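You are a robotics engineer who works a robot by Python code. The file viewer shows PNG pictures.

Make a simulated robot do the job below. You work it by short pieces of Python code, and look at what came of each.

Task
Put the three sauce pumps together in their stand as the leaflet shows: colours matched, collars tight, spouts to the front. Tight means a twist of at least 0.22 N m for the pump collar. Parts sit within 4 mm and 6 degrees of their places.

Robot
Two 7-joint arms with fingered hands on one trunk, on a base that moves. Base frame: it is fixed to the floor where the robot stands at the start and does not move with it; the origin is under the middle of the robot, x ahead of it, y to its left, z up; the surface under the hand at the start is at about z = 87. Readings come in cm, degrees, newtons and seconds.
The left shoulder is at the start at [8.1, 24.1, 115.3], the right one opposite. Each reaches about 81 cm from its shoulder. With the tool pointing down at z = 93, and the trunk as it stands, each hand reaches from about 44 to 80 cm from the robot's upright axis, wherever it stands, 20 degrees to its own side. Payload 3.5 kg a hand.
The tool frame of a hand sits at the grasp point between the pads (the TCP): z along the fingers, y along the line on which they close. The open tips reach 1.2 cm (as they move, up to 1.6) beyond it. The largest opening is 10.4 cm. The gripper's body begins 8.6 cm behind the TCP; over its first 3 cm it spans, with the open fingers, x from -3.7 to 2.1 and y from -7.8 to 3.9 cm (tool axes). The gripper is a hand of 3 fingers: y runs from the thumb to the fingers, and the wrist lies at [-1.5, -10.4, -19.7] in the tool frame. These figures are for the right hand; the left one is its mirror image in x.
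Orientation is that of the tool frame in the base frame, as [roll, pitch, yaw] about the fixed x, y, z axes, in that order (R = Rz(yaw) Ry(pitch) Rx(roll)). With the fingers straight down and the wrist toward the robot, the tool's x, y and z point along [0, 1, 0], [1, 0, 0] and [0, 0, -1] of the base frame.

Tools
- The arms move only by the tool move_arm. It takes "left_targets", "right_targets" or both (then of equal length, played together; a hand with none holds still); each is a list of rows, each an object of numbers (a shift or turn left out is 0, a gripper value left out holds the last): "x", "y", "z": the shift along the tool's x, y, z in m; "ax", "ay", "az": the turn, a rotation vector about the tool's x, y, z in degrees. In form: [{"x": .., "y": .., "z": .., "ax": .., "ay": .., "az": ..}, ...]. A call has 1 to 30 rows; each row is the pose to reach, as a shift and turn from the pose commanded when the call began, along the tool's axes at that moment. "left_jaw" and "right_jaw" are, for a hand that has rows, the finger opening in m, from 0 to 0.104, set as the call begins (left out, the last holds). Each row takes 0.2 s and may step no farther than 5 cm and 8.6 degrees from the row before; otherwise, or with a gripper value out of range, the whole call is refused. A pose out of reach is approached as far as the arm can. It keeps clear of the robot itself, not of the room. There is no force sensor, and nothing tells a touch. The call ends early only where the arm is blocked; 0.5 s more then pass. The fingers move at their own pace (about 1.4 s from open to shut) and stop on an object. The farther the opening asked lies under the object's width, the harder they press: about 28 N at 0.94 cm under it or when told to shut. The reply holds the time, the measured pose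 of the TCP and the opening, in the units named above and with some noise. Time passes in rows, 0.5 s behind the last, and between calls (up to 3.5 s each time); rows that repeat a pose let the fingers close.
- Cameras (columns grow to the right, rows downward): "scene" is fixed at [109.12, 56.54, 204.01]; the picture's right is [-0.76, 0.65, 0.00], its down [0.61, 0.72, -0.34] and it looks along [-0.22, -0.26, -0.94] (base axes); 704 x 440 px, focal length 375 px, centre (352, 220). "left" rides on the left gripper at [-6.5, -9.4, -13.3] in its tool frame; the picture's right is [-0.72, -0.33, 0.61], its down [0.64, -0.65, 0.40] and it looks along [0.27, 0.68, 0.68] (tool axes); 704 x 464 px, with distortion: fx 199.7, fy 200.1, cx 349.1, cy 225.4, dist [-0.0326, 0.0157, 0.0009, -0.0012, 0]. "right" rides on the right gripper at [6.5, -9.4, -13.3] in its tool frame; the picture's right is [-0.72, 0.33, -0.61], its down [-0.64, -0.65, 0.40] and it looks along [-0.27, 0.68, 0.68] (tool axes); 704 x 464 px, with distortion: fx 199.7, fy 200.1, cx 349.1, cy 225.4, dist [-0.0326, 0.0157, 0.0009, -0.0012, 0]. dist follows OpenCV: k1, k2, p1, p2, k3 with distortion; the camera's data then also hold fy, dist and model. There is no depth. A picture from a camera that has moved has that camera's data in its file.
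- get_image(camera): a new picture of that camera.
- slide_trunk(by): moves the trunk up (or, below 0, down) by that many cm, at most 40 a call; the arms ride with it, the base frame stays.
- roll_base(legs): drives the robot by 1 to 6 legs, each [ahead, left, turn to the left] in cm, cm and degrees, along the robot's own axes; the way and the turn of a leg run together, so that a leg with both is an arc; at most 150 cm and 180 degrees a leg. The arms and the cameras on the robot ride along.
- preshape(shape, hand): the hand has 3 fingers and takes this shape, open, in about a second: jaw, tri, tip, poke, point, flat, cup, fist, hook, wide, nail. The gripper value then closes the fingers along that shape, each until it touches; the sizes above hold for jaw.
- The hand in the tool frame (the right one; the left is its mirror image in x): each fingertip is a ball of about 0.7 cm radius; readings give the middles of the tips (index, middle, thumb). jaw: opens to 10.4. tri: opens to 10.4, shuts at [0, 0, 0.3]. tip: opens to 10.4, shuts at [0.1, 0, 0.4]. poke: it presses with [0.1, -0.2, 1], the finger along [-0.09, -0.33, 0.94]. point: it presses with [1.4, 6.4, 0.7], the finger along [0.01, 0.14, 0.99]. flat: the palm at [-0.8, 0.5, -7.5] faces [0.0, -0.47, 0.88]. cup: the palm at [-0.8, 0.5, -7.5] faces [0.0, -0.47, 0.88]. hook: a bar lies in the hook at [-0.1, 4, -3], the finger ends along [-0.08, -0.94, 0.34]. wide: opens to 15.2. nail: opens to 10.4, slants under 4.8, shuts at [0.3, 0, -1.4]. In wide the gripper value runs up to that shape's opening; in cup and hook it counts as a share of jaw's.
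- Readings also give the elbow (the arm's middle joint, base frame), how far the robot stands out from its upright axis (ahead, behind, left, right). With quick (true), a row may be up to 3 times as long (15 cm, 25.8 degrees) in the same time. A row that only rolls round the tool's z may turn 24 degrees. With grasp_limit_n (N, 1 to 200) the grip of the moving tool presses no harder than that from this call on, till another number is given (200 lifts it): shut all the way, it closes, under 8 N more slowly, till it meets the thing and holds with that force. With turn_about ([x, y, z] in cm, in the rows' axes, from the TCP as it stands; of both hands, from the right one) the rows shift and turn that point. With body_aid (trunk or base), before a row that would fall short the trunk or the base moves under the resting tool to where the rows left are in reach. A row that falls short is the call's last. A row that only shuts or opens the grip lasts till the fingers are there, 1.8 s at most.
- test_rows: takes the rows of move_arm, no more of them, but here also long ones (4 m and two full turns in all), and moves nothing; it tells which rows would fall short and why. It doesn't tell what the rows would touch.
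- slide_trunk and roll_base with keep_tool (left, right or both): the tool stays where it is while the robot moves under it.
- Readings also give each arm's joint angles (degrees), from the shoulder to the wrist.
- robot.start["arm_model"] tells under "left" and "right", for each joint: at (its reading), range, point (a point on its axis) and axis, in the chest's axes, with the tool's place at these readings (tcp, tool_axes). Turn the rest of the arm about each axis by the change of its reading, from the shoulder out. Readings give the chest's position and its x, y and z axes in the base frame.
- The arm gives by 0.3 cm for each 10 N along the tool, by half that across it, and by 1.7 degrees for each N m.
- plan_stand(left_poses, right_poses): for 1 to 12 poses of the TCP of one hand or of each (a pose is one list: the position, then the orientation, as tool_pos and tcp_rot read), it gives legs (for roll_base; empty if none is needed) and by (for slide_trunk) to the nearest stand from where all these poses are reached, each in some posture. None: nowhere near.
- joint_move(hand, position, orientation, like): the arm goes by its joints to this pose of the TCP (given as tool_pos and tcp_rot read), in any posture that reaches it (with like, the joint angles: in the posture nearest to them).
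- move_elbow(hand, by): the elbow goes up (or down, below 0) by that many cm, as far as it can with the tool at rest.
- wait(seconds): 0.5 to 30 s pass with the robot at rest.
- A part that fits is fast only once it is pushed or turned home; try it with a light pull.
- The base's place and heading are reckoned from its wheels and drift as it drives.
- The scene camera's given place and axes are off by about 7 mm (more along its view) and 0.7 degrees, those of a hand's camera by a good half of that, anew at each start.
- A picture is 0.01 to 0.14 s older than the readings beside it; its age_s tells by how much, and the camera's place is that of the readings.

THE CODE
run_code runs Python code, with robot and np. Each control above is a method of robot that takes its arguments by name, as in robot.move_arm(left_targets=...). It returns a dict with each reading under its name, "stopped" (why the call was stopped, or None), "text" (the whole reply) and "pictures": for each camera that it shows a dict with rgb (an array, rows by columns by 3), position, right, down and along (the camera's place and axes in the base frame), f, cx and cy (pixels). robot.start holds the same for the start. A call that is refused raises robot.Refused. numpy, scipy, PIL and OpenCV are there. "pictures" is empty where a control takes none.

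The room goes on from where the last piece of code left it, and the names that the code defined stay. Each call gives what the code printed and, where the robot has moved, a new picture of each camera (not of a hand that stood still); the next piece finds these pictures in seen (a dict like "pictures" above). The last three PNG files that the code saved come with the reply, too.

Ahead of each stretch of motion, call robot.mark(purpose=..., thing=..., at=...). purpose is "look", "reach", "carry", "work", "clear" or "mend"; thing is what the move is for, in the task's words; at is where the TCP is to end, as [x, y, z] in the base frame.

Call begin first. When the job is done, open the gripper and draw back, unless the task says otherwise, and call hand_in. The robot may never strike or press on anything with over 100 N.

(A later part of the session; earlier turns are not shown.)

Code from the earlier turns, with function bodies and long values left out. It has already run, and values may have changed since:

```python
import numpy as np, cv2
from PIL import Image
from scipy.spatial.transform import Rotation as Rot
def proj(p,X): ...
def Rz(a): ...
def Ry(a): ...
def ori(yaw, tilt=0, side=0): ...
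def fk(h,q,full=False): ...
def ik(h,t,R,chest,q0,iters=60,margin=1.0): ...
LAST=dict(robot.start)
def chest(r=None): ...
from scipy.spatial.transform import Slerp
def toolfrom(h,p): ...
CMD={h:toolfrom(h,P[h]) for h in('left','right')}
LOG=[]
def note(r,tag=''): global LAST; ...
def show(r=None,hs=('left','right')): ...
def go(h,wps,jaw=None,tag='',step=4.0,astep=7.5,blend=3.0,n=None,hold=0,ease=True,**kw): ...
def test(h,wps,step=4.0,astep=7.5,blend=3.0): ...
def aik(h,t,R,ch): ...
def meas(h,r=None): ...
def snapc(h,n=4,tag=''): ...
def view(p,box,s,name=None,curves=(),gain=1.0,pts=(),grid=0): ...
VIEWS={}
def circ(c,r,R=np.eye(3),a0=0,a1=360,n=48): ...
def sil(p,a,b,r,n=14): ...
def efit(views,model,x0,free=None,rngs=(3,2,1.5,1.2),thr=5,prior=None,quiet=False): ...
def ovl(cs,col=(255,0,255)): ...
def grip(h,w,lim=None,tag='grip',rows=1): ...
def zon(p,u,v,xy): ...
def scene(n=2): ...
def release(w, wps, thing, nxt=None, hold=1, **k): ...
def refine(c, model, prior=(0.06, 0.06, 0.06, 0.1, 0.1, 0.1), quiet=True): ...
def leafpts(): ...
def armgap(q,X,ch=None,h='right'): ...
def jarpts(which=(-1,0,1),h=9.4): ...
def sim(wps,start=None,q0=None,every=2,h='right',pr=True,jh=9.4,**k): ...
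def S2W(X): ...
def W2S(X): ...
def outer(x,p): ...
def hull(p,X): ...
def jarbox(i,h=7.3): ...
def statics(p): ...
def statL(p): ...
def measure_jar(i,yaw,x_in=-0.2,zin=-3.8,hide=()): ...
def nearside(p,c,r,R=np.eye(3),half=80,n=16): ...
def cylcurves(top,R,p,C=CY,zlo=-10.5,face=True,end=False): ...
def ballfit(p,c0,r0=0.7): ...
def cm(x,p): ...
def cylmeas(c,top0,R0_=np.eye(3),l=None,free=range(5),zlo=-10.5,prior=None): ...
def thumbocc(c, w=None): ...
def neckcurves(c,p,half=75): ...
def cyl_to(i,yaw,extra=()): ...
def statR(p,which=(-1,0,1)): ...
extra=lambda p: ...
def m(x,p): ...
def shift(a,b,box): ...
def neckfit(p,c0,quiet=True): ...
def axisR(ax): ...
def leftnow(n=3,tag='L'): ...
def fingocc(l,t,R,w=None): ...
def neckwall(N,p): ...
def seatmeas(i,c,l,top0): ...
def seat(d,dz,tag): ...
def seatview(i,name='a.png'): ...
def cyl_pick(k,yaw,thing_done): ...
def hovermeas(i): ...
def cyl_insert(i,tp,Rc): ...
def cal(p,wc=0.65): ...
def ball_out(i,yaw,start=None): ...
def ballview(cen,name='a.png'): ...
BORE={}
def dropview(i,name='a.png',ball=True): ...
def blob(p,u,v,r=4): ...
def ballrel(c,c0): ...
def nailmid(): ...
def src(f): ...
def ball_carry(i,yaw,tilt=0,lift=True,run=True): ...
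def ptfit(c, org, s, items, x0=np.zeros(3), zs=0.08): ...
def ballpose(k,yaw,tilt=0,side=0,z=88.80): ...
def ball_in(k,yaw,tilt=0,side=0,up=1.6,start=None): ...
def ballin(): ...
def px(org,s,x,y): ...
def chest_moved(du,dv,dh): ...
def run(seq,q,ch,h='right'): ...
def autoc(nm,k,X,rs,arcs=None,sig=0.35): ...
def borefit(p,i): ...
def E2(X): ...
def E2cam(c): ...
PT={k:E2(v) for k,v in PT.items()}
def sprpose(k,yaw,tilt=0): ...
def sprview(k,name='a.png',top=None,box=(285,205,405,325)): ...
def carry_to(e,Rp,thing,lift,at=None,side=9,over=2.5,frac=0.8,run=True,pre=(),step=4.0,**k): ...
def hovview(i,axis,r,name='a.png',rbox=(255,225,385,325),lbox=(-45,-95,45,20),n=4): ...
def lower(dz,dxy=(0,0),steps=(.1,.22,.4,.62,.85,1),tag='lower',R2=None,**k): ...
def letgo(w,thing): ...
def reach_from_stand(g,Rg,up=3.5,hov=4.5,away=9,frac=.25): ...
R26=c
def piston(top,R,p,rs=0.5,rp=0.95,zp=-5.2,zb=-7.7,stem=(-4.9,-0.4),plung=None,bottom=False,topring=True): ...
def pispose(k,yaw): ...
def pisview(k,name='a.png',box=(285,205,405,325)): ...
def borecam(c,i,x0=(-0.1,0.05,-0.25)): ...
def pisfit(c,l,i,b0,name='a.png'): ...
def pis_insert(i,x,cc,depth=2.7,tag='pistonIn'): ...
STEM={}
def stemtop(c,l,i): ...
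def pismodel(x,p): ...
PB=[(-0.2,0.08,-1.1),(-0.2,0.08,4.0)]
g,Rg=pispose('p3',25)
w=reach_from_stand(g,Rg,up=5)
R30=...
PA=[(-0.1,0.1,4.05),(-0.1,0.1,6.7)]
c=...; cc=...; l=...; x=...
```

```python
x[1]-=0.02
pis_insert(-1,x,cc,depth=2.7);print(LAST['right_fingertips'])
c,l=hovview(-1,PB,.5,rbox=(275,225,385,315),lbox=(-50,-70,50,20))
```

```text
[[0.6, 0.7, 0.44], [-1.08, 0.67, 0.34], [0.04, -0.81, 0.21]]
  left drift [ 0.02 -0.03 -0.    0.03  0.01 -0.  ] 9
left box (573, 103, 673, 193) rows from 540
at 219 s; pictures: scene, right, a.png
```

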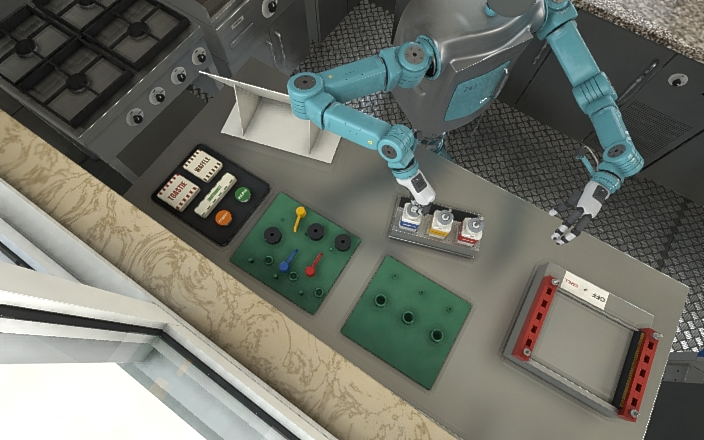

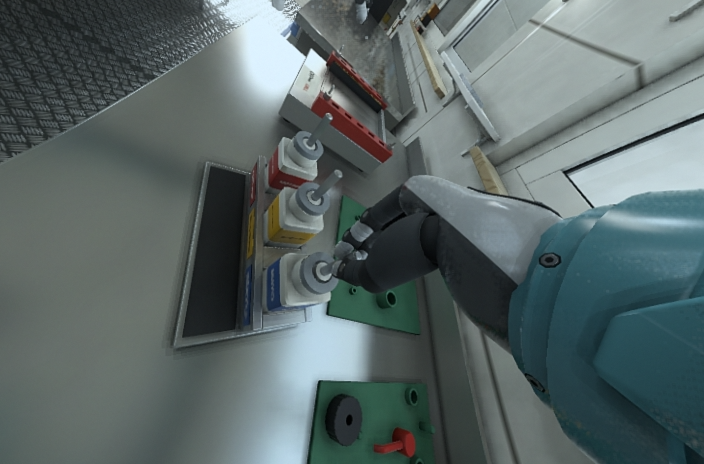

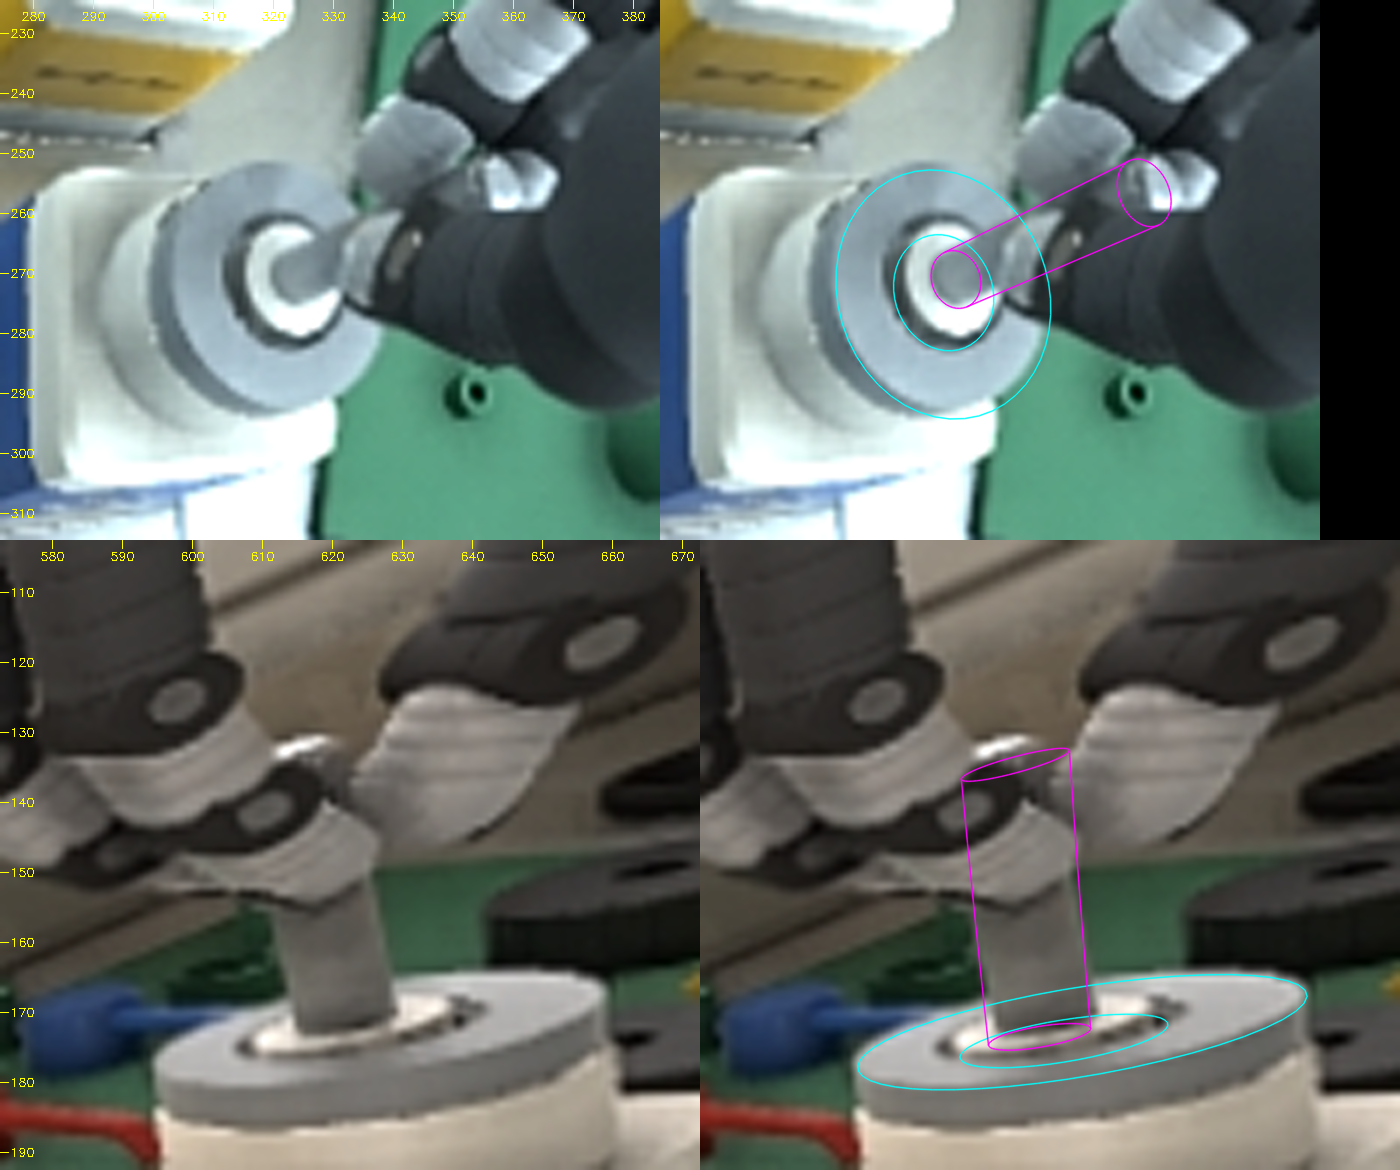

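```python
letgo(3.2,'piston')
c,l=hovview(-1,PB,.01,name='b.png',rbox=(275,225,385,315),lbox=(-50,-70,50,20));cc=stemtop(c,l,-1);R31=cc;L31=l
def collar(top,R,p,r=2.6,h=2.3,rh=0.58,hole=True,ring=True,bottom=True,sides=True):
    ax=R[:,2];cs=[]
    if ring: cs.append(circ(top,r,R,n=60))
    if hole: cs.append(circ(top,rh,R,n=24))
    if sides: cs+=sil(p,top-ax*.2,top-ax*(h-.2),r,8)
    if bottom: cs.append(nearside(p,top-ax*h,r,R,65,24))
    return cs
V22=VIEWS['R22']['cam'];V23=VIEWS['R23']['cam'];V21=VIEWS['R21']['cam']
for k,vs in[('col1',[V21,V22,V23,R31]),('col2',[V22,V23]),('col3',[V22,V23,R26,R30])]:
    x=efit(vs,lambda x,p:collar(x[:3],np.eye(3),p,*x[3:]),np.r_[PT[k],2.6,2.3,.58],rngs=(3,2,1.5,1.2))
A=view(V22,(380,392,425,452),12,None,[],3.5);B=view(V22,(380,392,425,452),12,None,ovl(collar(x[:3],np.eye(3),V22,*x[3:])),3.5)
C=view(R30,(258,320,343,410),8,None,[],3.5)
Image.fromarray(np.hstack([A,B,C])).save('a.png')
```

```text
left drift [ 0.01 -0.03  0.    0.02  0.01  0.  ] 9
left box (573, 103, 673, 193) rows from 540
fit [0.08, 0.49, -0.48] n 45 mad 0.12 sd [0.06, 0.1, 0.18]
fit [68.59, 37.96, 109.19, 0.08, 0.07] n 100 mad 0.2 sd [0.03, 0.02, 0.04, 0.03, 0.02]
stem top-bore [0.05 0.05 5.19]
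code20:12: RuntimeWarning: invalid value encountered in sqrt
  c=r/D;return [seg(a+r*(c*d+k*np.sqrt(1-c*c)*s),b+r*(c*d+k*np.sqrt(1-c*c)*s),n) for k in(1,-1)]
fit [88.01, 29.13, 90.42, 2.65, 2.37, 0.58] n 344 mad 0.19 sd [0.01, 0.01, 0.02, 0.01, 0.04, 0.01]
fit [92.46, 20.79, 90.36, 2.68, 2.32, 0.58] n 185 mad 0.13 sd [0.02, 0.03, 0.05, 0.02, 0.05, 0.01]
fit [103.96, 13.01, 90.24, 2.71, 2.27, 0.58] n 406 mad 0.26 sd [0.02, 0.02, 0.04, 0.01, 0.05, 0.01]
at 220 s; pictures: scene, right, b.png, a.png
```

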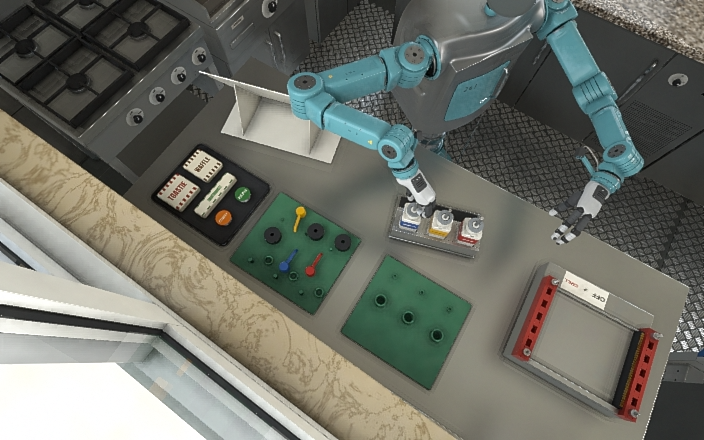

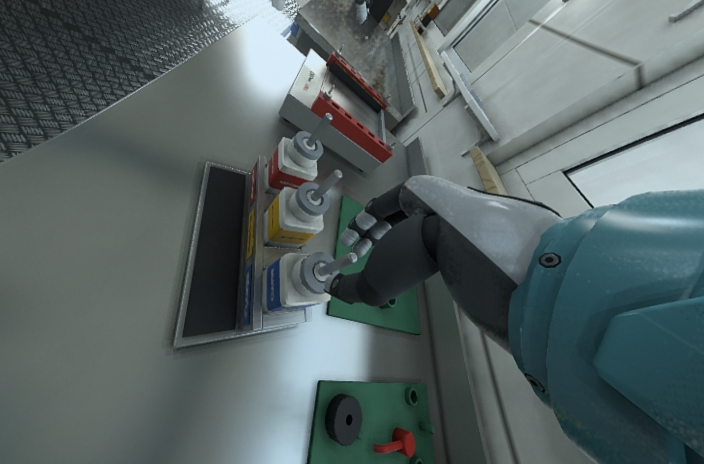

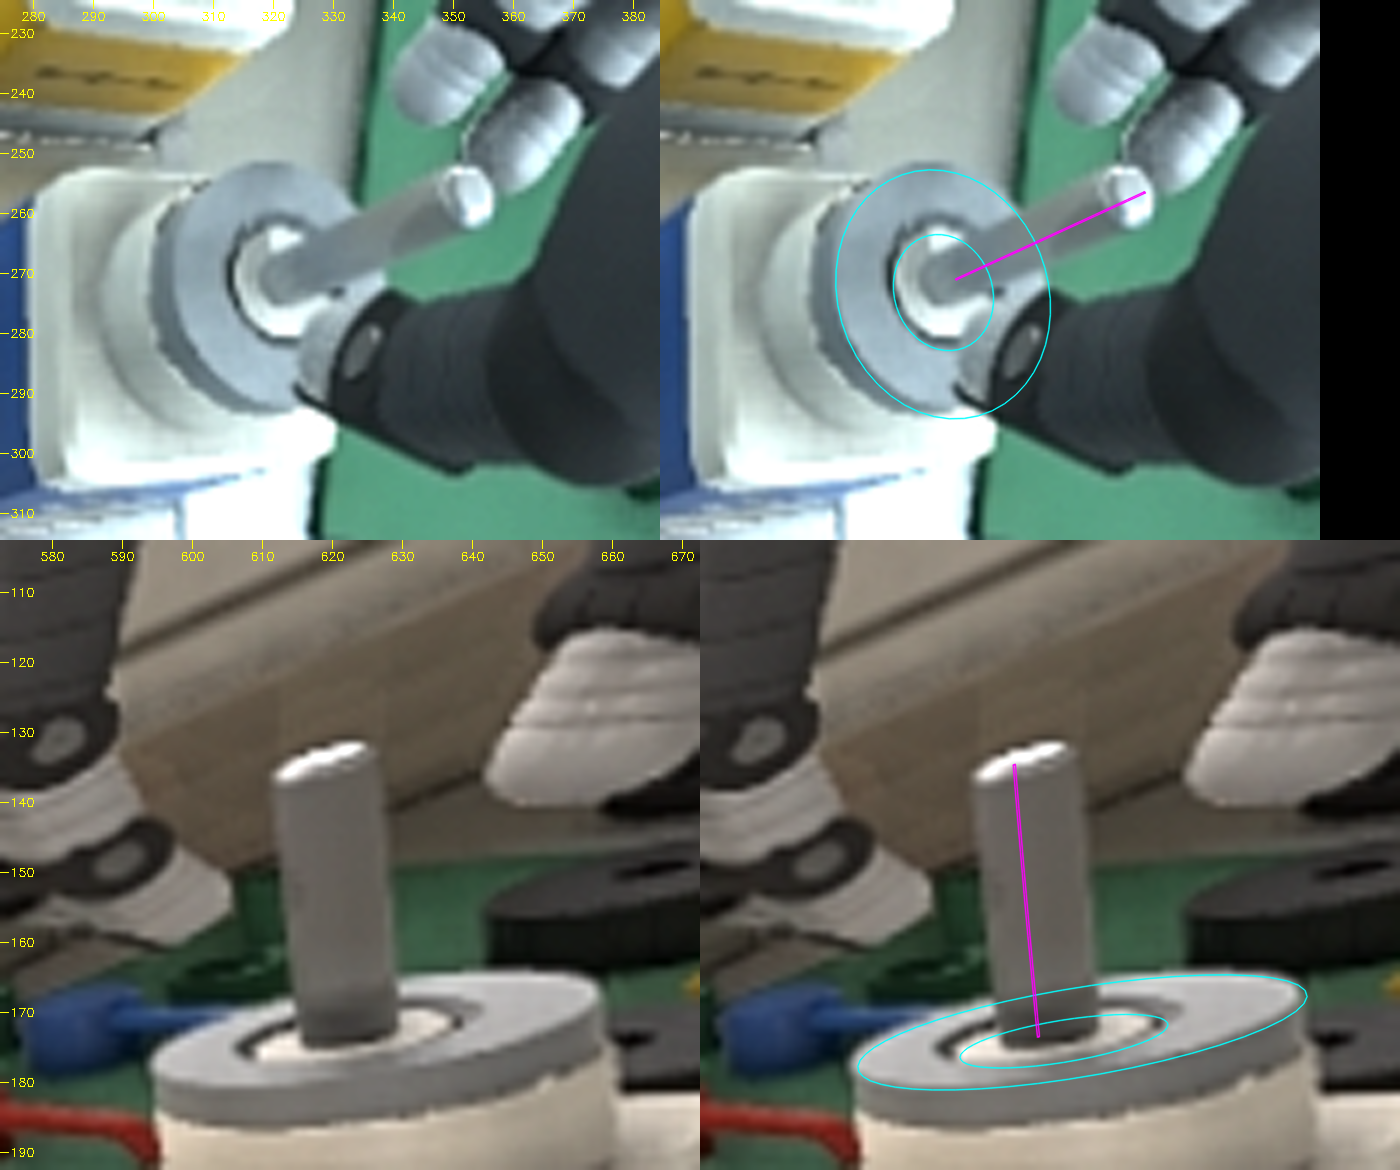

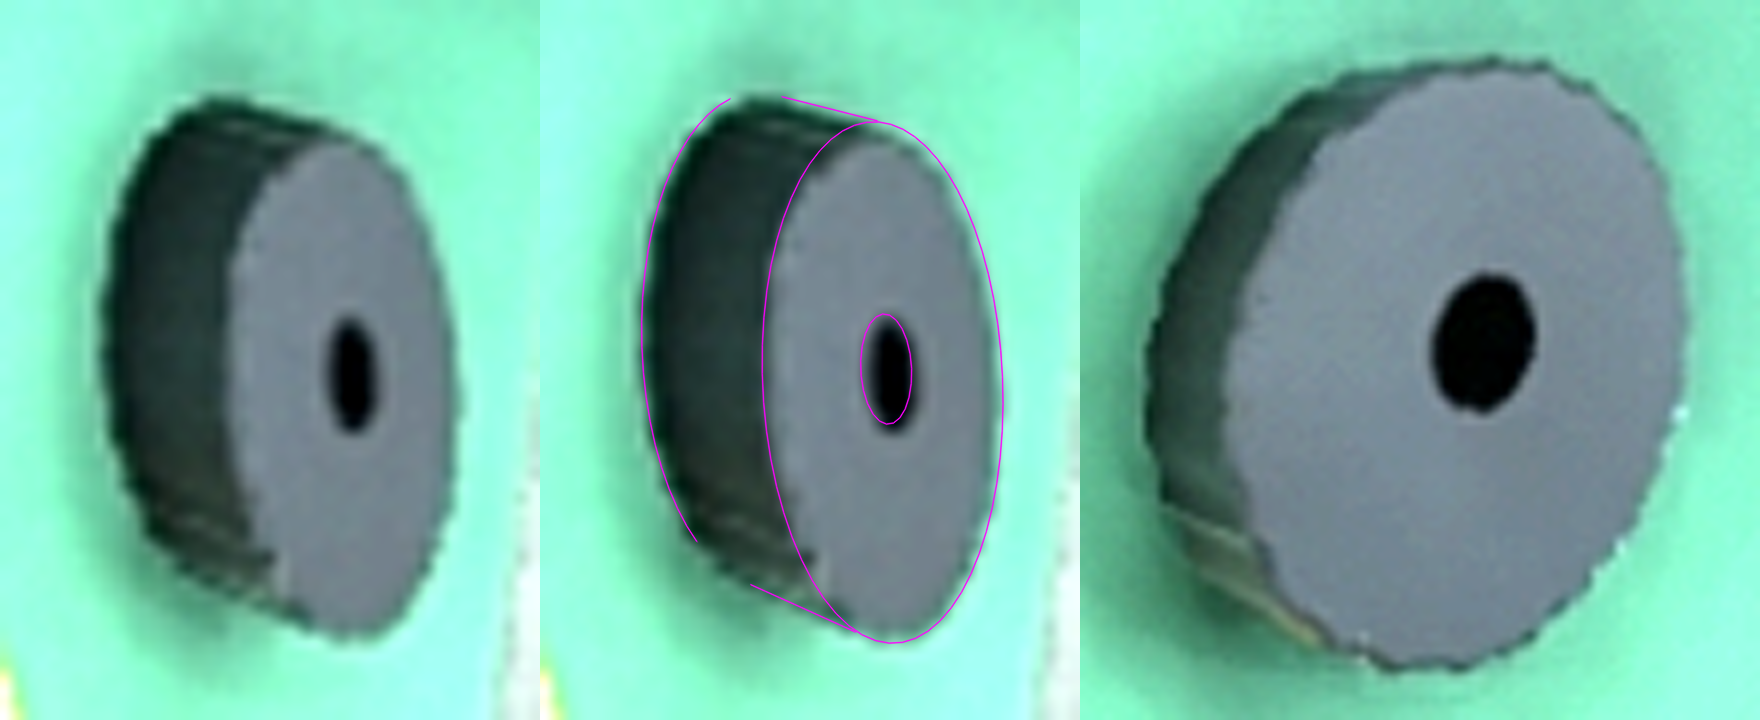

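```python
COL={'col1':np.array([88.02,29.12,90.42]),'col2':np.array([92.47,20.79,90.42]),'col3':np.array([103.92,13.02,90.42])}
def colpose(k,yaw,tilt=0):
    R=ori(yaw,tilt);return COL[k]+[0,0,-0.68]-R@[0,0.03,0],R
def carry_wps(g,Rg,e,Rp,lift,side=9,over=2.5,frac=.8):
    d=(g-e)*[1,1,0];d/=np.linalg.norm(d)
    return [(g+[0,0,lift],Rg),(e+d*side+[0,0,over],Slerp([0,1],Rot.from_matrix([Rg,Rp]))(frac).as_matrix()),(e+[0,0,over*.6],Rp),(e,Rp)]
for k,i in[('col1',1),('col2',0),('col3',-1)]:
    for y in (0,20,45,70):
        g,Rg=colpose(k,y);print(k,y,end=' ');p_,q_=sim(reach_from_stand(g,Rg,up=5),blend=2.2,pr=False,jh=15.4)
for i in(1,0,-1):
    g,Rg=colpose('col1',45);p_,q_=sim(reach_from_stand(g,Rg,up=5),blend=2.2,pr=False,jh=15.4)
    e=BORE[i]+[0,0,7.5];p2,q2=sim(carry_wps(g,Rg,e,ori(185),8),start=p_,q0=q_,pr=False,jh=15.4)
    e=BORE[i]+[0,0,0];sim([(e,ori(185)),(e,ori(110)),(e,ori(30))],start=p2,q0=q2,every=3,jh=15.4,blend=0)
```

```text
col1 0 rows 17 max err 0.0 min leaf 3.8 min jars 4.6 min margin 15.0 q end [ 68.  97. -88. 111.  44. -72. 110.]
col1 20 rows 15 max err 0.0 min leaf 3.8 min jars 7.8 min margin 16.0 q end [ 72. 103. -94. 112.  40. -56.  94.]
col1 45 rows 12 max err 0.0 min leaf 3.6 min jars 11.2 min margin 16.0 q end [  77.  108. -100.  109.   48.  -35.   63.]
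col1 70 rows 12 max err 0.01 min leaf 3.2 min jars 14.4 min margin 16.0 q end [  80.  108. -103.  100.   90.  -24.    1.]
col2 0 rows 17 max err 0.0 min leaf 3.7 min jars 12.0 min margin 14.0 q end [  76.  110. -101.  109.   43.  -60.  102.]
col2 20 rows 15 max err 0.0 min leaf 2.9 min jars 14.9 min margin 16.0 q end [  83.  115. -106.  109.   43.  -45.   80.]
col2 45 rows 13 max err 0.01 min leaf 2.5 min jars 17.2 min margin 16.0 q end [  86.  118. -109.  102.   66.  -28.   35.]
col2 70 rows 13 max err 0.01 min leaf 0.0 min jars 17.2 min margin 16.0 q end [  98.  118. -114.   91.  109.  -33.  -31.]
col3 0 rows 17 max err 0.0 min leaf 2.3 min jars 17.3 min margin 16.0 q end [  85.  110. -109.   81.   59.  -42.   73.]
col3 20 rows 16 max err 0.01 min leaf 1.3 min jars 17.2 min margin 16.0 q end [  90.  113. -112.   77.   75.  -30.   38.]
col3 45 rows 16 max err 0.01 min leaf 0.0 min jars 17.2 min margin 16.0 q end [ 107.  115. -119.   65.  110.  -36.  -25.]
col3 70 rows 16 max err 0.01 min leaf 0.0 min jars 17.2 min margin 16.0 q end [ 122.  107. -131.   42.  134.  -55.  -71.]
rows 12 max err 0.0 min leaf 3.6 min jars 11.2 min margin 16.0 q end [  77.  108. -100.  109.   48.  -35.   63.]
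rows 23 max err 0.02 min leaf 3.9 min jars 8.7 min margin 11.0 q end [  95.   43.  -66.   66.  117. -103.  -74.]
   [ 58.1  52.7 104. ] [ 86.  47. -67.  72. 114. -93. -74.] 0.0 [ 76.   4. 119.] leaf 14.0 jars 6.0
   [ 58.1  52.7 104. ] [ 84.  55. -67.  85. 110. -78. -52.] 0.0 [ 77.  -0. 118.] leaf 11.8 jars 7.3
   [ 58.1  52.7 104. ] [ 84.  62. -69.  98. 100. -66. -25.] 0.0 [ 78.  -3. 119.] leaf 10.1 jars 8.1
   [ 58.1  52.7 104. ] [ 85.  65. -72. 108.  83. -62.   8.] 0.0 [ 78.  -5. 120.] leaf 9.3 jars 8.4
   [ 58.1  52.7 104. ] [ 87.  64. -74. 115.  66. -69.  40.] 0.0 [ 78.  -4. 120.] leaf 9.7 jars 8.6
   [ 58.1  52.7 104. ] [ 88.  59. -75. 118.  55. -84.  67.] 0.0 [ 78.  -2. 120.] leaf 11.2 jars 8.4
   [ 58.1  52.7 104. ] [  89.   52.  -76.  116.   51. -100.   88.] 0.0 [ 77.   2. 119.] leaf 13.2 jars 7.6
   [ 58.1  52.7 104. ] [  89.   45.  -76.  111.   52. -112.  104.] 0.0 [ 76.   5. 119.] leaf 14.8 jars 5.7
rows 24 max err 0.0 min leaf 9.3 min jars 5.7 min margin 3.0 q end [  89.   45.  -76.  111.   52. -112.  104.]
rows 12 max err 0.0 min leaf 3.6 min jars 11.2 min margin 16.0 q end [  77.  108. -100.  109.   48.  -35.   63.]
rows 23 max err 0.0 min leaf 3.8 min jars 12.8 min margin 10.0 q end [  92.   59.  -65.   80.  122. -104.  -74.]
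   [ 63.3  45.4 104. ] [ 83.  63. -67.  85. 120. -93. -77.] 0.0 [ 78.  -4. 119.] leaf 9.6 jars 9.1
   [ 63.3  45.4 104. ] [ 81.  71. -67.  96. 117. -78. -57.] 0.0 [ 78.  -8. 120.] leaf 7.3 jars 9.7
   [ 63.3  45.4 104. ] [ 81.  78. -68. 107. 108. -65. -33.] 0.0 [ 77. -12. 120.] leaf 5.7 jars 9.6
   [ 63.3  45.4 104. ] [ 82.  82. -69. 117.  91. -59.  -1.] 0.0 [ 77. -14. 121.] leaf 5.0 jars 9.8
   [ 63.3  45.4 104. ] [ 82.  82. -70. 125.  72. -64.  33.] 0.0 [ 77. -14. 121.] leaf 5.0 jars 10.0
   [ 63.3  45.4 104. ] [ 83.  78. -70. 130.  59. -79.  62.] 0.0 [ 77. -12. 120.] leaf 5.9 jars 10.7
   [ 63.3  45.4 104. ] [ 84.  70. -71. 130.  54. -97.  86.] 0.0 [ 78.  -8. 120.] leaf 8.0 jars 10.3
   [ 63.3  45.4 104. ] [  85.   62.  -72.  127.   54. -111.  103.] 0.0 [ 78.  -4. 119.] leaf 10.0 jars 9.1
rows 24 max err 0.0 min leaf 4.9 min jars 9.1 min margin 4.0 q end [  85.   62.  -72.  127.   54. -111.  103.]
rows 12 max err 0.0 min leaf 3.6 min jars 11.2 min margin 16.0 q end [  77.  108. -100.  109.   48.  -35.   63.]
rows 23 max err 0.0 min leaf 3.7 min jars 13.7 min margin 6.0 q end [  91.   74.  -64.   88.  127. -107.  -80.]
   [ 68.5  37.9 104. ] [ 82.  79. -69.  93. 125. -94. -84.] 0.0 [ 77. -12. 120.] leaf 5.6 jars 12.0
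   [ 68.5  37.9 104. ] [ 80.  87. -69. 101. 124. -79. -67.] 0.0 [ 76. -16. 121.] leaf 4.3 jars 12.1
   [ 68.5  37.9 104. ] [ 79.  94. -70. 111. 118. -65. -46.] 0.0 [ 75. -20. 122.] leaf 4.1 jars 12.3
   [ 68.5  37.9 104. ] [ 78. 100. -69. 121. 104. -54. -17.] 0.0 [ 73. -22. 123.] leaf 4.6 jars 12.3
   [ 68.5  37.9 104. ] [ 76. 102. -68. 130.  83. -53.  19.] 0.0 [ 73. -23. 124.] leaf 4.9 jars 12.1
   [ 68.5  37.9 104. ] [ 76.  99. -66. 136.  66. -65.  53.] 0.0 [ 73. -22. 124.] leaf 4.7 jars 12.1
   [ 68.5  37.9 104. ] [ 76.  92. -64. 139.  58. -86.  79.] 0.0 [ 75. -18. 122.] leaf 4.1 jars 12.3
   [ 68.5  37.9 104. ] [  77.   83.  -64.  138.   56. -103.   98.] 0.0 [ 77. -14. 121.] leaf 4.6 jars 12.4
rows 24 max err 0.0 min leaf 4.1 min jars 12.0 min margin 5.0 q end [  77.   83.  -64.  138.   56. -103.   98.]
at 220 s; pictures: none, as the robot has not moved
```

```python
ch=chest();qn=np.array(LAST['right_joint angles']);Q,E,d=aik('right',*CMD['right'],ch);print(qn,LAST['right_elbow'])
def qelb(dz,pose=None,qn=qn):
    Q,E,d=aik('right',*(pose or CMD['right']),ch);z0=(fk('right',qn,True)[2][3]@ch[1].T+ch[0])[2]
    m=np.abs(Q-qn).max(1)<60;i=np.argmin(np.abs(E[m,2]-z0-dz)+0.01*np.abs(Q[m]-qn).max(1));return Q[m][i],E[m][i]
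SPA={k:np.degrees(np.arctan2(*(PT[k+'tip']-PT[k])[1::-1])) for k in('red','blue','yel')};print(SPA,{k:np.linalg.norm((PT[k+'tip']-PT[k])[:2]) for k in SPA})
for dz in(3,6):
    q0,E0=qelb(dz);print('== elbow',dz,q0.round(0),E0.round(1))
    for k,y in[('col1',45),('col2',30),('col3',20),('col3',5)]:
        g,Rg=colpose(k,y);print(k,y,end=' ');p_,q_=sim(reach_from_stand(g,Rg,up=5),q0=q0,blend=2.2,pr=False,jh=15.4)
    for k,y in[('yel',-40),('yel',-20),('blue',65),('red',75)]:
        g,Rg=PT[k]-[0,0,1],ori(y);print(k,y,end=' ');sim(reach_from_stand(g,Rg,up=5),q0=q0,blend=2.2,pr=False,jh=15.4)
    for i in(1,-1):
        e=BORE[i]+[0,0,7.5];print('carry',i,end=' ');p2,q2=sim(carry_wps(*p_,e,ori(180),8),start=p_,q0=q_,pr=False,jh=15.4)
        e=BORE[i]+[0,0,0];print('stroke',i,end=' ');sim([(e,ori(180)),(e,ori(110)),(e,ori(30))],start=p2,q0=q2,pr=False,jh=15.4,blend=0)
```

```text
[ 85.1 101.  -66.3 129.7  86.9 -62.7  21.4] [76.31, 0.26, 123.46]
{'red': np.float64(-158.98073756084673), 'blue': np.float64(-160.32491815137354), 'yel': np.float64(35.631195152091905)} {'red': np.float64(6.635227318484469), 'blue': np.float64(6.568802047427957), 'yel': np.float64(6.6323837305567235)}
== elbow 3 [ 66. 103. -50. 129.  88. -59.  22.] [ 76.1   0.4 125.5]
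col1 45 rows 12 max err 0.01 min leaf 5.5 min jars 11.5 min margin 16.0 q end [ 61. 107. -89. 109.  46. -32.  69.]
col2 30 rows 13 max err 0.0 min leaf 5.3 min jars 16.5 min margin 16.0 q end [  69.  115. -100.  107.   46.  -32.   74.]
col3 20 rows 16 max err 0.01 min leaf 4.0 min jars 17.2 min margin 16.0 q end [  72.  111. -105.   77.   81.  -22.   42.]
col3 5 rows 17 max err 0.01 min leaf 4.5 min jars 17.2 min margin 16.0 q end [  68.  110. -101.   80.   64.  -32.   72.]
yel -40 rows 23 max err 0.0 min leaf 5.4 min jars 12.7 min margin 7.0 q end [ 56. 110. -88. 107.  58. -72. 133.]
yel -20 rows 20 max err 0.0 min leaf 5.4 min jars 15.5 min margin 8.0 q end [ 63. 116. -97. 112.  47. -61. 120.]
blue 65 rows 15 max err 0.02 min leaf 4.1 min jars 17.3 min margin 1.0 q end [ 59.  77. -92.  13. 163. -56. -70.]
red 75 rows 14 max err 0.02 min leaf 4.0 min jars 17.2 min margin 16.0 q end [ 66.  87. -91.  46. 147. -43. -62.]
carry 1 rows 27 max err 0.02 min leaf 4.1 min jars 7.2 min margin 11.0 q end [  90.   43.  -56.   69.  111. -104.  -67.]
stroke 1 rows 23 max err 0.01 min leaf 8.9 min jars 4.3 min margin 1.0 q end [  86.   45.  -73.  111.   50. -114.  103.]
carry -1 rows 27 max err 0.0 min leaf 3.8 min jars 17.4 min margin 9.0 q end [  88.   76.  -60.   90.  126. -105.  -75.]
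stroke -1 rows 23 max err 0.0 min leaf 4.1 min jars 12.0 min margin 5.0 q end [  73.   83.  -60.  138.   56. -104.   97.]
== elbow 6 [ 44. 109. -34. 129.  92. -49.  22.] [ 75.1   0.2 129.8]
col1 45 rows 12 max err 0.01 min leaf 7.4 min jars 12.0 min margin 16.0 q end [ 46. 108. -78. 109.  43. -28.  76.]
col2 30 rows 13 max err 0.01 min leaf 7.4 min jars 16.8 min margin 16.0 q end [ 57. 115. -93. 107.  42. -28.  83.]
col3 20 rows 16 max err 0.01 min leaf 6.2 min jars 17.2 min margin 16.0 q end [ 55. 110. -97.  77.  87. -16.  44.]
col3 5 rows 17 max err 0.01 min leaf 6.5 min jars 17.2 min margin 16.0 q end [ 51. 109. -92.  80.  66. -27.  77.]
yel -40 rows 23 max err 0.0 min leaf 9.1 min jars 13.0 min margin 7.0 q end [ 36. 111. -75. 107.  62. -66. 137.]
yel -20 rows 20 max err 0.0 min leaf 8.2 min jars 16.0 min margin 8.0 q end [ 46. 116. -87. 112.  48. -56. 126.]
blue 65 rows 15 max err 0.02 min leaf 4.0 min jars 17.3 min margin 1.0 q end [ 59.  77. -92.  13. 163. -56. -70.]
red 75 rows 14 max err 0.02 min leaf 3.8 min jars 17.2 min margin 16.0 q end [ 57.  87. -80.  46. 145. -43. -61.]
carry 1 rows 27 max err 0.02 min leaf 4.1 min jars 4.9 min margin 6.0 q end [  85.   41.  -46.   69.  105. -108.  -66.]
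stroke 1 rows 23 max err 0.01 min leaf 8.7 min jars 2.9 min margin 1.0 q end [  86.   45.  -73.  111.   50. -114.  103.]
carry -1 rows 27 max err 0.01 min leaf 4.0 min jars 17.1 min margin 7.0 q end [  81.   75.  -52.   90.  124. -107.  -74.]
stroke -1 rows 23 max err 0.0 min leaf 3.9 min jars 12.0 min margin 5.0 q end [  63.   82.  -50.  138.   55. -105.   96.]
at 220 s; pictures: none, as the robot has not moved
```

```python
print([(g_,r_.get('chest position'),np.round(np.degrees(np.arcsin(-r_['chest axes'][0][2])),2)) for g_,r_,_ in LOG if 'chest axes' in r_][:12])
chest_real=chest
def raised(by):
    cp,cR=chest_real();pitch=np.degrees(np.arcsin(-cR[2,0]));Hh=Rz(79.35);p2=max(pitch-0.45*by,0)
    return cp+Hh@np.array([35.2*(np.sin(np.radians(p2))-np.sin(np.radians(pitch))),0,by]),Hh@Ry(p2)
try:
  for by in(4,6):
    CH=raised(by);chest=lambda r=None:CH
    s0=(CMD['right'][0]+[0,0,by],CMD['right'][1]);q0,e_,_=ik('right',*s0,CH,qn);ql,e_,_=ik('left',*CMD['left'],CH,LAST['left_joint angles']);print('== trunk',by,q0.round(0),'left',ql.round(0),e_)
    def rf(g,Rg): 
        t,R=s0;d=(g-t)*[1,1,0];d/=np.linalg.norm(d)
        return [(t+d*9+[0,0,1],Slerp([0,1],Rot.from_matrix([R,Rg]))(.25).as_matrix()),(g-d*5+[0,0,7],Rg),(g+[0,0,4.5],Rg),(g,Rg)]
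    for k,y in[('col1',70),('col2',45),('col3',35),('col3',20)]:
        g,Rg=colpose(k,y);print(k,y,end=' ');p_,q_=sim(rf(g,Rg),start=s0,q0=q0,blend=2.2,pr=False,jh=15.4)
    for k,y,sd in[('yel',-40,0),('yel',-20,0),('blue',65,12),('blue',70,18),('red',75,0),('red',75,10)]:
        g,Rg=PT[k]-[0,0,1],ori(y,0,sd);print(k,y,sd,end=' ');sim(rf(g,Rg),start=s0,q0=q0,blend=2.2,pr=False,jh=15.4)
    for i in(1,-1):
        e=BORE[i]+[0,0,7.5];print('carry',i,end=' ');p2,q2=sim(carry_wps(*p_,e,ori(185),8),start=p_,q0=q_,pr=False,jh=15.4)
        e=BORE[i]+[0,0,0];print('stroke',i,end=' ');sim([(e,ori(185)),(e,ori(110)),(e,ori(25))],start=p2,q0=q2,pr=False,jh=15.4,blend=0)
finally: chest=chest_real
```

```text
[('leaflet', [6.19, 0.11, 115.32], np.float64(9.88)), ('drive1', [18.3, 29.55, 115.57], np.float64(9.87)), ('in1', [18.42, 29.64, 115.51], np.float64(9.91)), ('preY', [18.44, 29.62, 115.47], np.float64(9.86)), ('leftwatch', [18.47, 29.65, 115.38], np.float64(9.93)), ('downY', [18.47, 29.64, 115.38], np.float64(9.93)), ('grip', [18.47, 29.64, 115.38], np.float64(9.92)), ('carryY', [18.48, 29.7, 115.12], np.float64(10.09)), ('insY', [18.53, 29.6, 115.45], np.float64(9.9)), ('release', [18.54, 29.61, 115.44], np.float64(9.92)), ('toR', [18.41, 29.47, 115.49], np.float64(9.86)), ('grip', [18.42, 29.47, 115.49], np.float64(9.86))]
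== trunk 4 [ 84.  98. -67. 128.  86. -64.  22.] left [ 75.  -0. -49.  50.  90. -45. -26.] 0.0008113272934281807
col1 70 rows 11 max err 0.02 min leaf 6.7 min jars 14.3 min margin 18.0 q end [  73.  102. -105.   95.   90.  -16.    3.]
col2 45 rows 12 max err 0.01 min leaf 5.8 min jars 18.2 min margin 17.0 q end [  82.  112. -116.   97.   56.  -20.   48.]
col3 35 rows 15 max err 0.01 min leaf 3.2 min jars 19.6 min margin 17.0 q end [  98.  109. -128.   66.  108.  -21.   -5.]
col3 20 rows 15 max err 0.02 min leaf 5.1 min jars 19.6 min margin 16.0 q end [  84.  106. -120.   72.   76.  -20.   45.]
yel -40 0 rows 21 max err 0.0 min leaf 6.9 min jars 12.7 min margin 7.0 q end [  72.  105. -106.  102.   53.  -73.  134.]
yel -20 0 rows 19 max err 0.02 min leaf 6.5 min jars 15.5 min margin 8.0 q end [  77.  111. -112.  107.   42.  -63.  121.]
blue 65 12 rows 14 max err 5.42 min leaf 3.5 min jars 19.5 min margin 1.0 q end [ 36.  68.  -2.  14.  97. -64. -66.]
blue 70 18 rows 14 max err 8.04 min leaf 3.9 min jars 19.5 min margin 8.0 q end [ 38.  69.  -1.  14.  96. -70. -69.]
red 75 0 rows 13 max err 0.01 min leaf 6.6 min jars 19.4 min margin 1.0 q end [  64.   78. -101.   34.  163.  -43.  -72.]
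red 75 10 rows 13 max err 1.66 min leaf 5.8 min jars 19.4 min margin 1.0 q end [ 52.  74. -80.  23. 158. -56. -69.]
carry 1 rows 26 max err 0.01 min leaf 5.5 min jars 12.6 min margin 19.0 q end [ 95.  44. -78.  64. 122. -96. -80.]
stroke 1 rows 25 max err 0.0 min leaf 11.9 min jars 9.4 min margin 9.0 q end [  91.   43.  -89.  107.   54. -106.  113.]
carry -1 rows 26 max err 0.01 min leaf 5.5 min jars 18.0 min margin 14.0 q end [  97.   75.  -82.   88.  128. -100.  -86.]
stroke -1 rows 25 max err 0.0 min leaf 7.4 min jars 12.0 min margin 7.0 q end [  87.   80.  -86.  135.   51. -100.  107.]
== trunk 6 [ 83.  97. -67. 127.  85. -64.  22.] left [ 73.  -2. -48.  46.  92. -45. -31.] 0.003083902675458723
col1 70 rows 11 max err 0.01 min leaf 8.2 min jars 14.4 min margin 19.0 q end [  69.   98. -107.   92.   90.  -12.    4.]
col2 45 rows 12 max err 0.01 min leaf 7.1 min jars 18.5 min margin 18.0 q end [  83.  108. -120.   95.   50.  -18.   55.]
col3 35 rows 15 max err 0.02 min leaf 4.6 min jars 21.4 min margin 10.0 q end [ 102.  105. -137.   63.  116.  -18.  -10.]
col3 20 rows 15 max err 0.0 min leaf 6.9 min jars 21.4 min margin 17.0 q end [  81.  102. -124.   69.   76.  -16.   50.]
yel -40 0 rows 21 max err 0.0 min leaf 8.3 min jars 12.9 min margin 7.0 q end [  69.  101. -108.   99.   53.  -70.  136.]
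yel -20 0 rows 19 max err 0.02 min leaf 7.6 min jars 15.7 min margin 8.0 q end [  75.  107. -115.  105.   41.  -61.  125.]
blue 65 12 rows 14 max err 6.92 min leaf 6.4 min jars 19.5 min margin 1.0 q end [ 48.  65.  -8.   3.  94. -64. -73.]
blue 70 18 rows 14 max err 9.18 min leaf 4.4 min jars 20.9 min margin 1.0 q end [ 36.  67.  -2.  15.  98. -69. -70.]
red 75 0 rows 13 max err 0.02 min leaf 6.9 min jars 20.3 min margin 1.0 q end [ 55.  72. -91.  24. 163. -47. -75.]
red 75 10 rows 13 max err 2.59 min leaf 7.4 min jars 18.3 min margin 1.0 q end [ 52.  63. -63.   3. 141. -65. -73.]
carry 1 rows 26 max err 0.01 min leaf 7.1 min jars 14.0 min margin 21.0 q end [ 94.  43. -81.  62. 123. -94. -83.]
stroke 1 rows 25 max err 0.0 min leaf 13.4 min jars 9.6 min margin 13.0 q end [  90.   43.  -92.  105.   52. -102.  114.]
carry -1 rows 26 max err 0.01 min leaf 7.1 min jars 18.0 min margin 17.0 q end [ 97.  75. -87.  87. 128. -97. -89.]
stroke -1 rows 25 max err 0.0 min leaf 9.2 min jars 12.0 min margin 8.0 q end [ 87.  79. -91. 133.  48. -97. 109.]
at 220 s; pictures: none, as the robot has not moved
```

```python
t,R=CMD['right'];m0=meas('right')[0]
robot.mark(purpose='clear',thing='piston',at=[float(a) for a in t+[0,0,4.5]])
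r=robot.slide_trunk(by=4.5,keep_tool='left');note(r,'trunk2');print(r['text'])
print('moved',meas('right')[0]-m0,'vs cmd',meas('right')[0]-t)
CMD['right']=(t+[0,0,4.5],R)
c=cal(snapc('right',4,'aftertrunk'));print(toolfrom('right',robot.get_image(camera='right')['pictures']['right'])[0]-CMD['right'][0])
l=leftnow(4)
```

```text
time: 220.9
left_tool_pos: [46.75, 65.91, 112.91]
left_tcp_rot: [146.4, 17.0, 107.1]
left_grip_width: 10.38
left_shape: jaw
left_fingertips: [[-0.58, 5.79, 0.3], [1.14, 5.9, 0.39], [0.03, -5.92, 0.24]]
left_joint angles: [73.9, -0.7, -49.0, 49.7, 90.7, -44.6, -27.6]
left_elbow: [7.72, 44.53, 117.99]
right_tool_pos: [68.35, 37.97, 112.59]
right_tcp_rot: [179.7, -0.2, -179.9]
right_grip_width: 3.26
right_shape: jaw
right_fingertips: [[0.69, 2.33, 0.31], [-1.12, 2.36, 0.36], [0.02, -2.4, 0.31]]
right_joint angles: [56.5, 101.6, -44.6, 127.7, 87.3, -56.5, 22.2]
right_elbow: [76.22, 0.06, 130.73]
trunk travel left (down, up): [-36.1, 39.3]
robot x, y, heading: [22.77, 7.02, 79.4]
stands out: [67.7, 24.0, 30.5, 60.8]
chest position: [23.01, 10.09, 126.87]
chest axes: [[0.1851, 0.9792, -0.0826], [-0.9826, 0.1857, 0.0], [0.0153, 0.0811, 0.9966]]
moved [-0.13  0.05  4.53] vs cmd [ 0.02 -0.08  4.52]
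[ 0.07 -0.25 -0.03]
  left drift [ 0.03 -0.06 -0.07 -0.03 -0.03 -0.01] 8
at 221 s; pictures: scene, right
```

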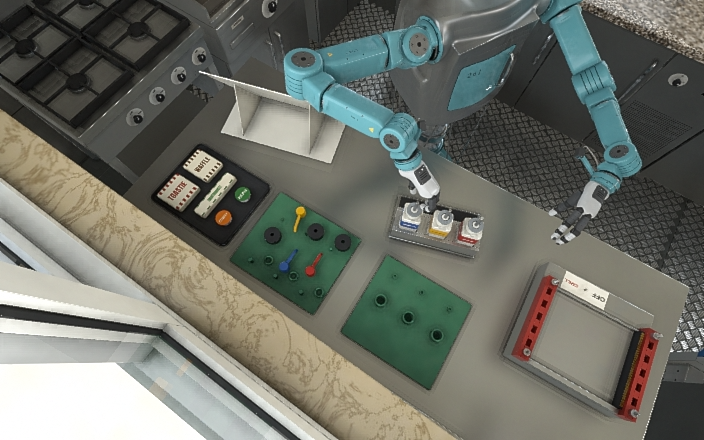

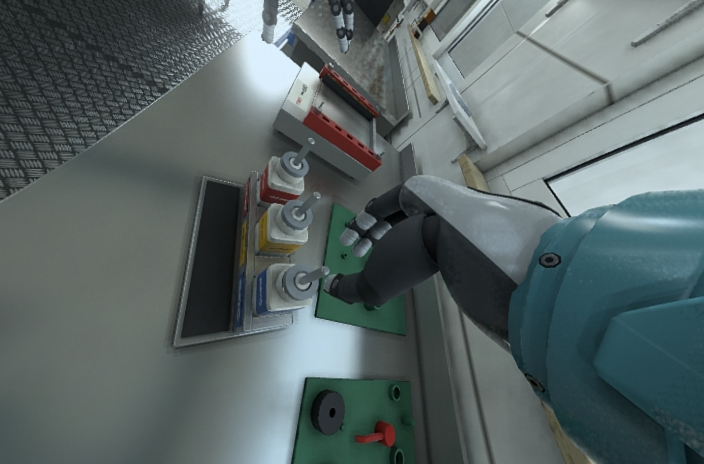

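```python
def collar(top,R,p,r=2.66,h=2.35,rh=0.58,hole=True,ring=True,bottom=True,sides=True):
    ax=R[:,2];cs=[]
    if ring: cs.append(circ(top,r,R,n=60))
    if hole: cs.append(circ(top,rh,R,n=24))
    if sides: cs+=sil(p,top-ax*.2,top-ax*(h-.2),r,8)
    if bottom: cs.append(nearside(p,top-ax*h,r,R,65,24))
    return cs
def handocc(c):
    # fingers and thumb as the right camera sees them at a wide opening
    t,R=c['tool'];ft=np.array(LAST['right_fingertips']);c.pop('occ',None);thumbocc(c)
    for k in(0,1): u=proj(c,t+R@ft[k])[0];cv2.circle(c['occ'],(int(u[0]),int(u[1])),9,1,-1)
    return c
def colview(top0,name='a.png',box=(285,200,415,330)):
    c=handocc(cal(snapc('right',4,'col')));t,R=c['tool']
    x=efit([c],lambda x,p:collar(np.r_[x[:2],top0[2]],np.eye(3),p),top0[:2],rngs=(3,2,1.5,1.2))
    top=np.r_[x,top0[2]];print('collar top in tool',R.T@(top-t))
    A=view(c,box,6,None,[],2.2);B=view(c,box,6,None,ovl(collar(top,np.eye(3),c)),2.2)
    Image.fromarray(np.hstack([A,B])).save(name);return c,top
g,Rg=colpose('col1',78);t,R=CMD['right'];d=(g-t)*[1,1,0];d/=np.linalg.norm(d)
w=[(t+d*8+[0,0,-.5],Slerp([0,1],Rot.from_matrix([R,Rg]))(.3).as_matrix()),(g-d*2+[0,0,10],Rg),(g+[0,0,4.5],Rg),(g,Rg)];sim(w,blend=2.2,jh=15.4)
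if test('right',w):
    robot.mark(purpose='reach',thing='pump collar',at=g.tolist())
    go('right',w,jaw=7.2,tag='toC1',blend=2.2,hold=1,grasp_limit_n=12);show(hs=['right']);print(LAST['right_fingertips']);c,top=colview(COL['col1']);R32=c
```

```text
[ 73.7  35.6 112.2] [ 57. 109. -50. 122.  95. -50.  11.] 0.0 [ 70. -25. 133.] leaf 13.2 jars 20.2
   [ 79.2  33.1 107.9] [ 57. 113. -62. 116.  98. -40.   1.] 0.0 [ 69. -26. 134.] leaf 13.6 jars 18.7
   [ 84.1  30.9 102.2] [ 56. 111. -74. 107. 102. -30.  -8.] 0.01 [ 70. -26. 133.] leaf 12.4 jars 18.0
   [87.5 29.3 95.6] [ 59. 106. -87.  97. 112. -22. -22.] 0.02 [ 71. -25. 130.] leaf 10.0 jars 18.8
   [88.  29.1 89.7] [ 62.  99. -99.  90. 124. -14. -35.] 0.02 [ 73. -23. 127.] leaf 8.0 jars 19.0
rows 10 max err 0.02 min leaf 8.0 min jars 18.0 min margin 18.0 q end [ 62.  99. -99.  90. 124. -14. -35.]
10 every row is in reach
t 223.4 stopped: None
  right [88.14, 28.98, 89.75] [-179.9, 0.0, 168.1] w 7.1 q [62.6, 99.2, -99.3, 89.5, 125.9, -14.5, -37.4] elbow [76.34, -0.02, 127.48] | cmd [88.01 29.09 89.74]
[[0.61, 4.33, 0.38], [-1.07, 4.31, 0.38], [-0.01, -4.32, 0.31]]
fit [87.93, 29.1] n 57 mad 0.14 sd [0.02, 0.02]
collar top in tool [ 0.11  0.05 -0.71]
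at 223 s; pictures: scene, right, a.png
```

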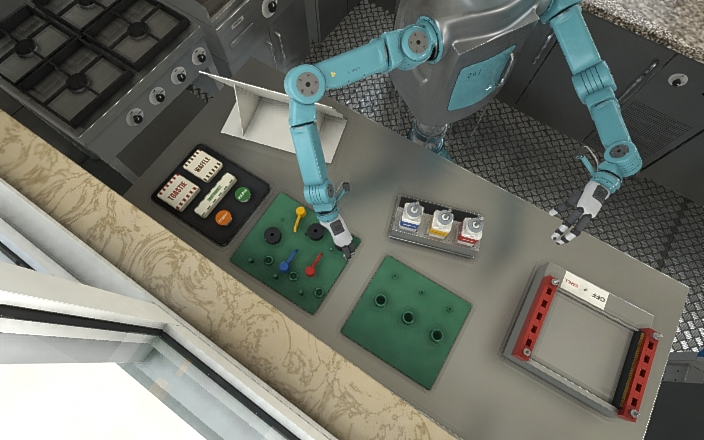

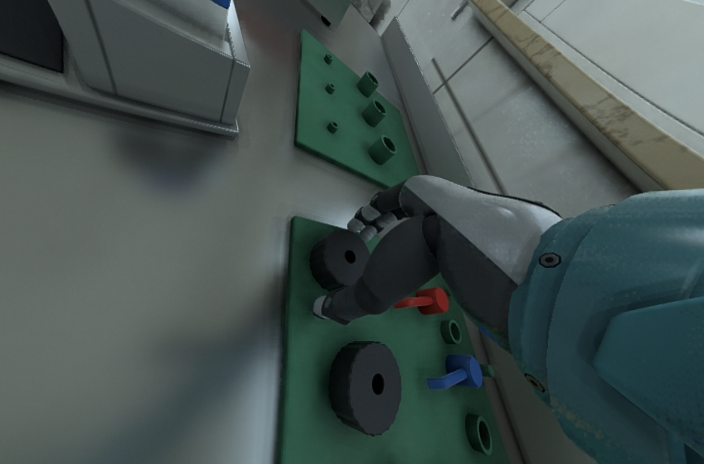

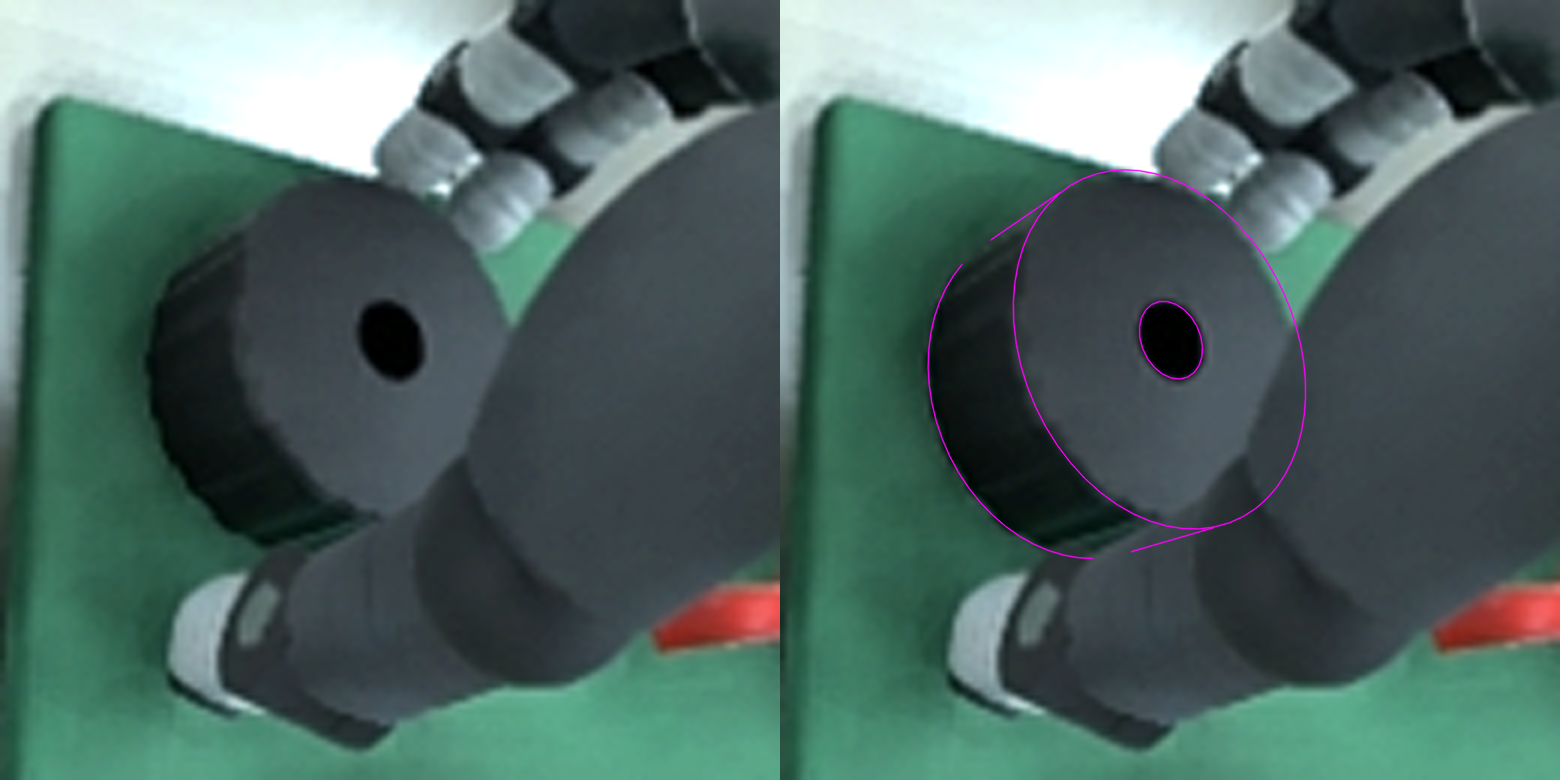

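```python
grip('right',0,12);print(LAST['right_grip_width'],LAST['right_fingertips'])
c,top=colview(top)
g,Rg=CMD['right'];Rp=ori(185);e=STEM[1]+[0,0,0.6+2.35-0.7]
w=[(g+[0,0,7],Rg),(np.r_[(g[:2]*.62+e[:2]*.38)+[4,4],110],ori(120)),(e+[4.5,-1,3.0],ori(168)),(e+[0,0,1.6],Rp),(e,Rp)];sim(w,blend=2.5,jh=15.4);test('right',w)
```

```text
4.74 [[0.58, 2.88, 0.47], [-1.1, 2.8, 0.32], [0.01, -3.46, 0.26]]
fit [87.92, 28.83] n 49 mad 0.13 sd [0.02, 0.02]
collar top in tool [ 0.06 -0.23 -0.71]
   [88.  29.2 95.5] [ 60. 105. -88.  95. 115. -22. -25.] 0.01 [ 71. -25. 130.] leaf 9.8 jars 19.2
   [ 85.9  32.9 100.6] [ 64. 104. -79.  95. 116. -37. -33.] 0.0 [ 72. -24. 129.] leaf 9.9 jars 18.4
   [ 83.3  37.3 105.2] [ 68.  96. -70.  90. 116. -53. -40.] 0.0 [ 74. -21. 128.] leaf 9.2 jars 18.8
   [ 80.6  41.7 109.6] [ 74.  85. -63.  82. 113. -70. -47.] 0.0 [ 76. -16. 126.] leaf 8.4 jars 20.9
   [ 75.6  44.7 111.3] [ 78.  76. -61.  80. 113. -79. -52.] 0.0 [ 77. -12. 125.] leaf 9.0 jars 20.1
   [ 70.2  47.6 112.6] [ 82.  67. -60.  78. 112. -86. -57.] 0.0 [ 77.  -7. 125.] leaf 11.0 jars 18.0
   [ 64.8  50.4 113.9] [ 86.  55. -61.  72. 112. -94. -63.] 0.0 [ 77.  -1. 125.] leaf 13.9 jars 14.9
   [ 60.3  52.1 113.7] [ 88.  46. -62.  66. 113. -99. -72.] 0.0 [ 75.   4. 125.] leaf 16.2 jars 12.4
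   [ 58.2  52.6 111.5] [  86.   42.  -63.   64.  112. -101.  -78.] 0.0 [ 75.   6. 124.] leaf 16.8 jars 10.5
rows 18 max err 0.01 min leaf 8.4 min jars 10.5 min margin 14.0 q end [  86.   42.  -63.   64.  112. -101.  -78.]
18 every row is in reach
at 225 s; pictures: scene, right, a.png
```

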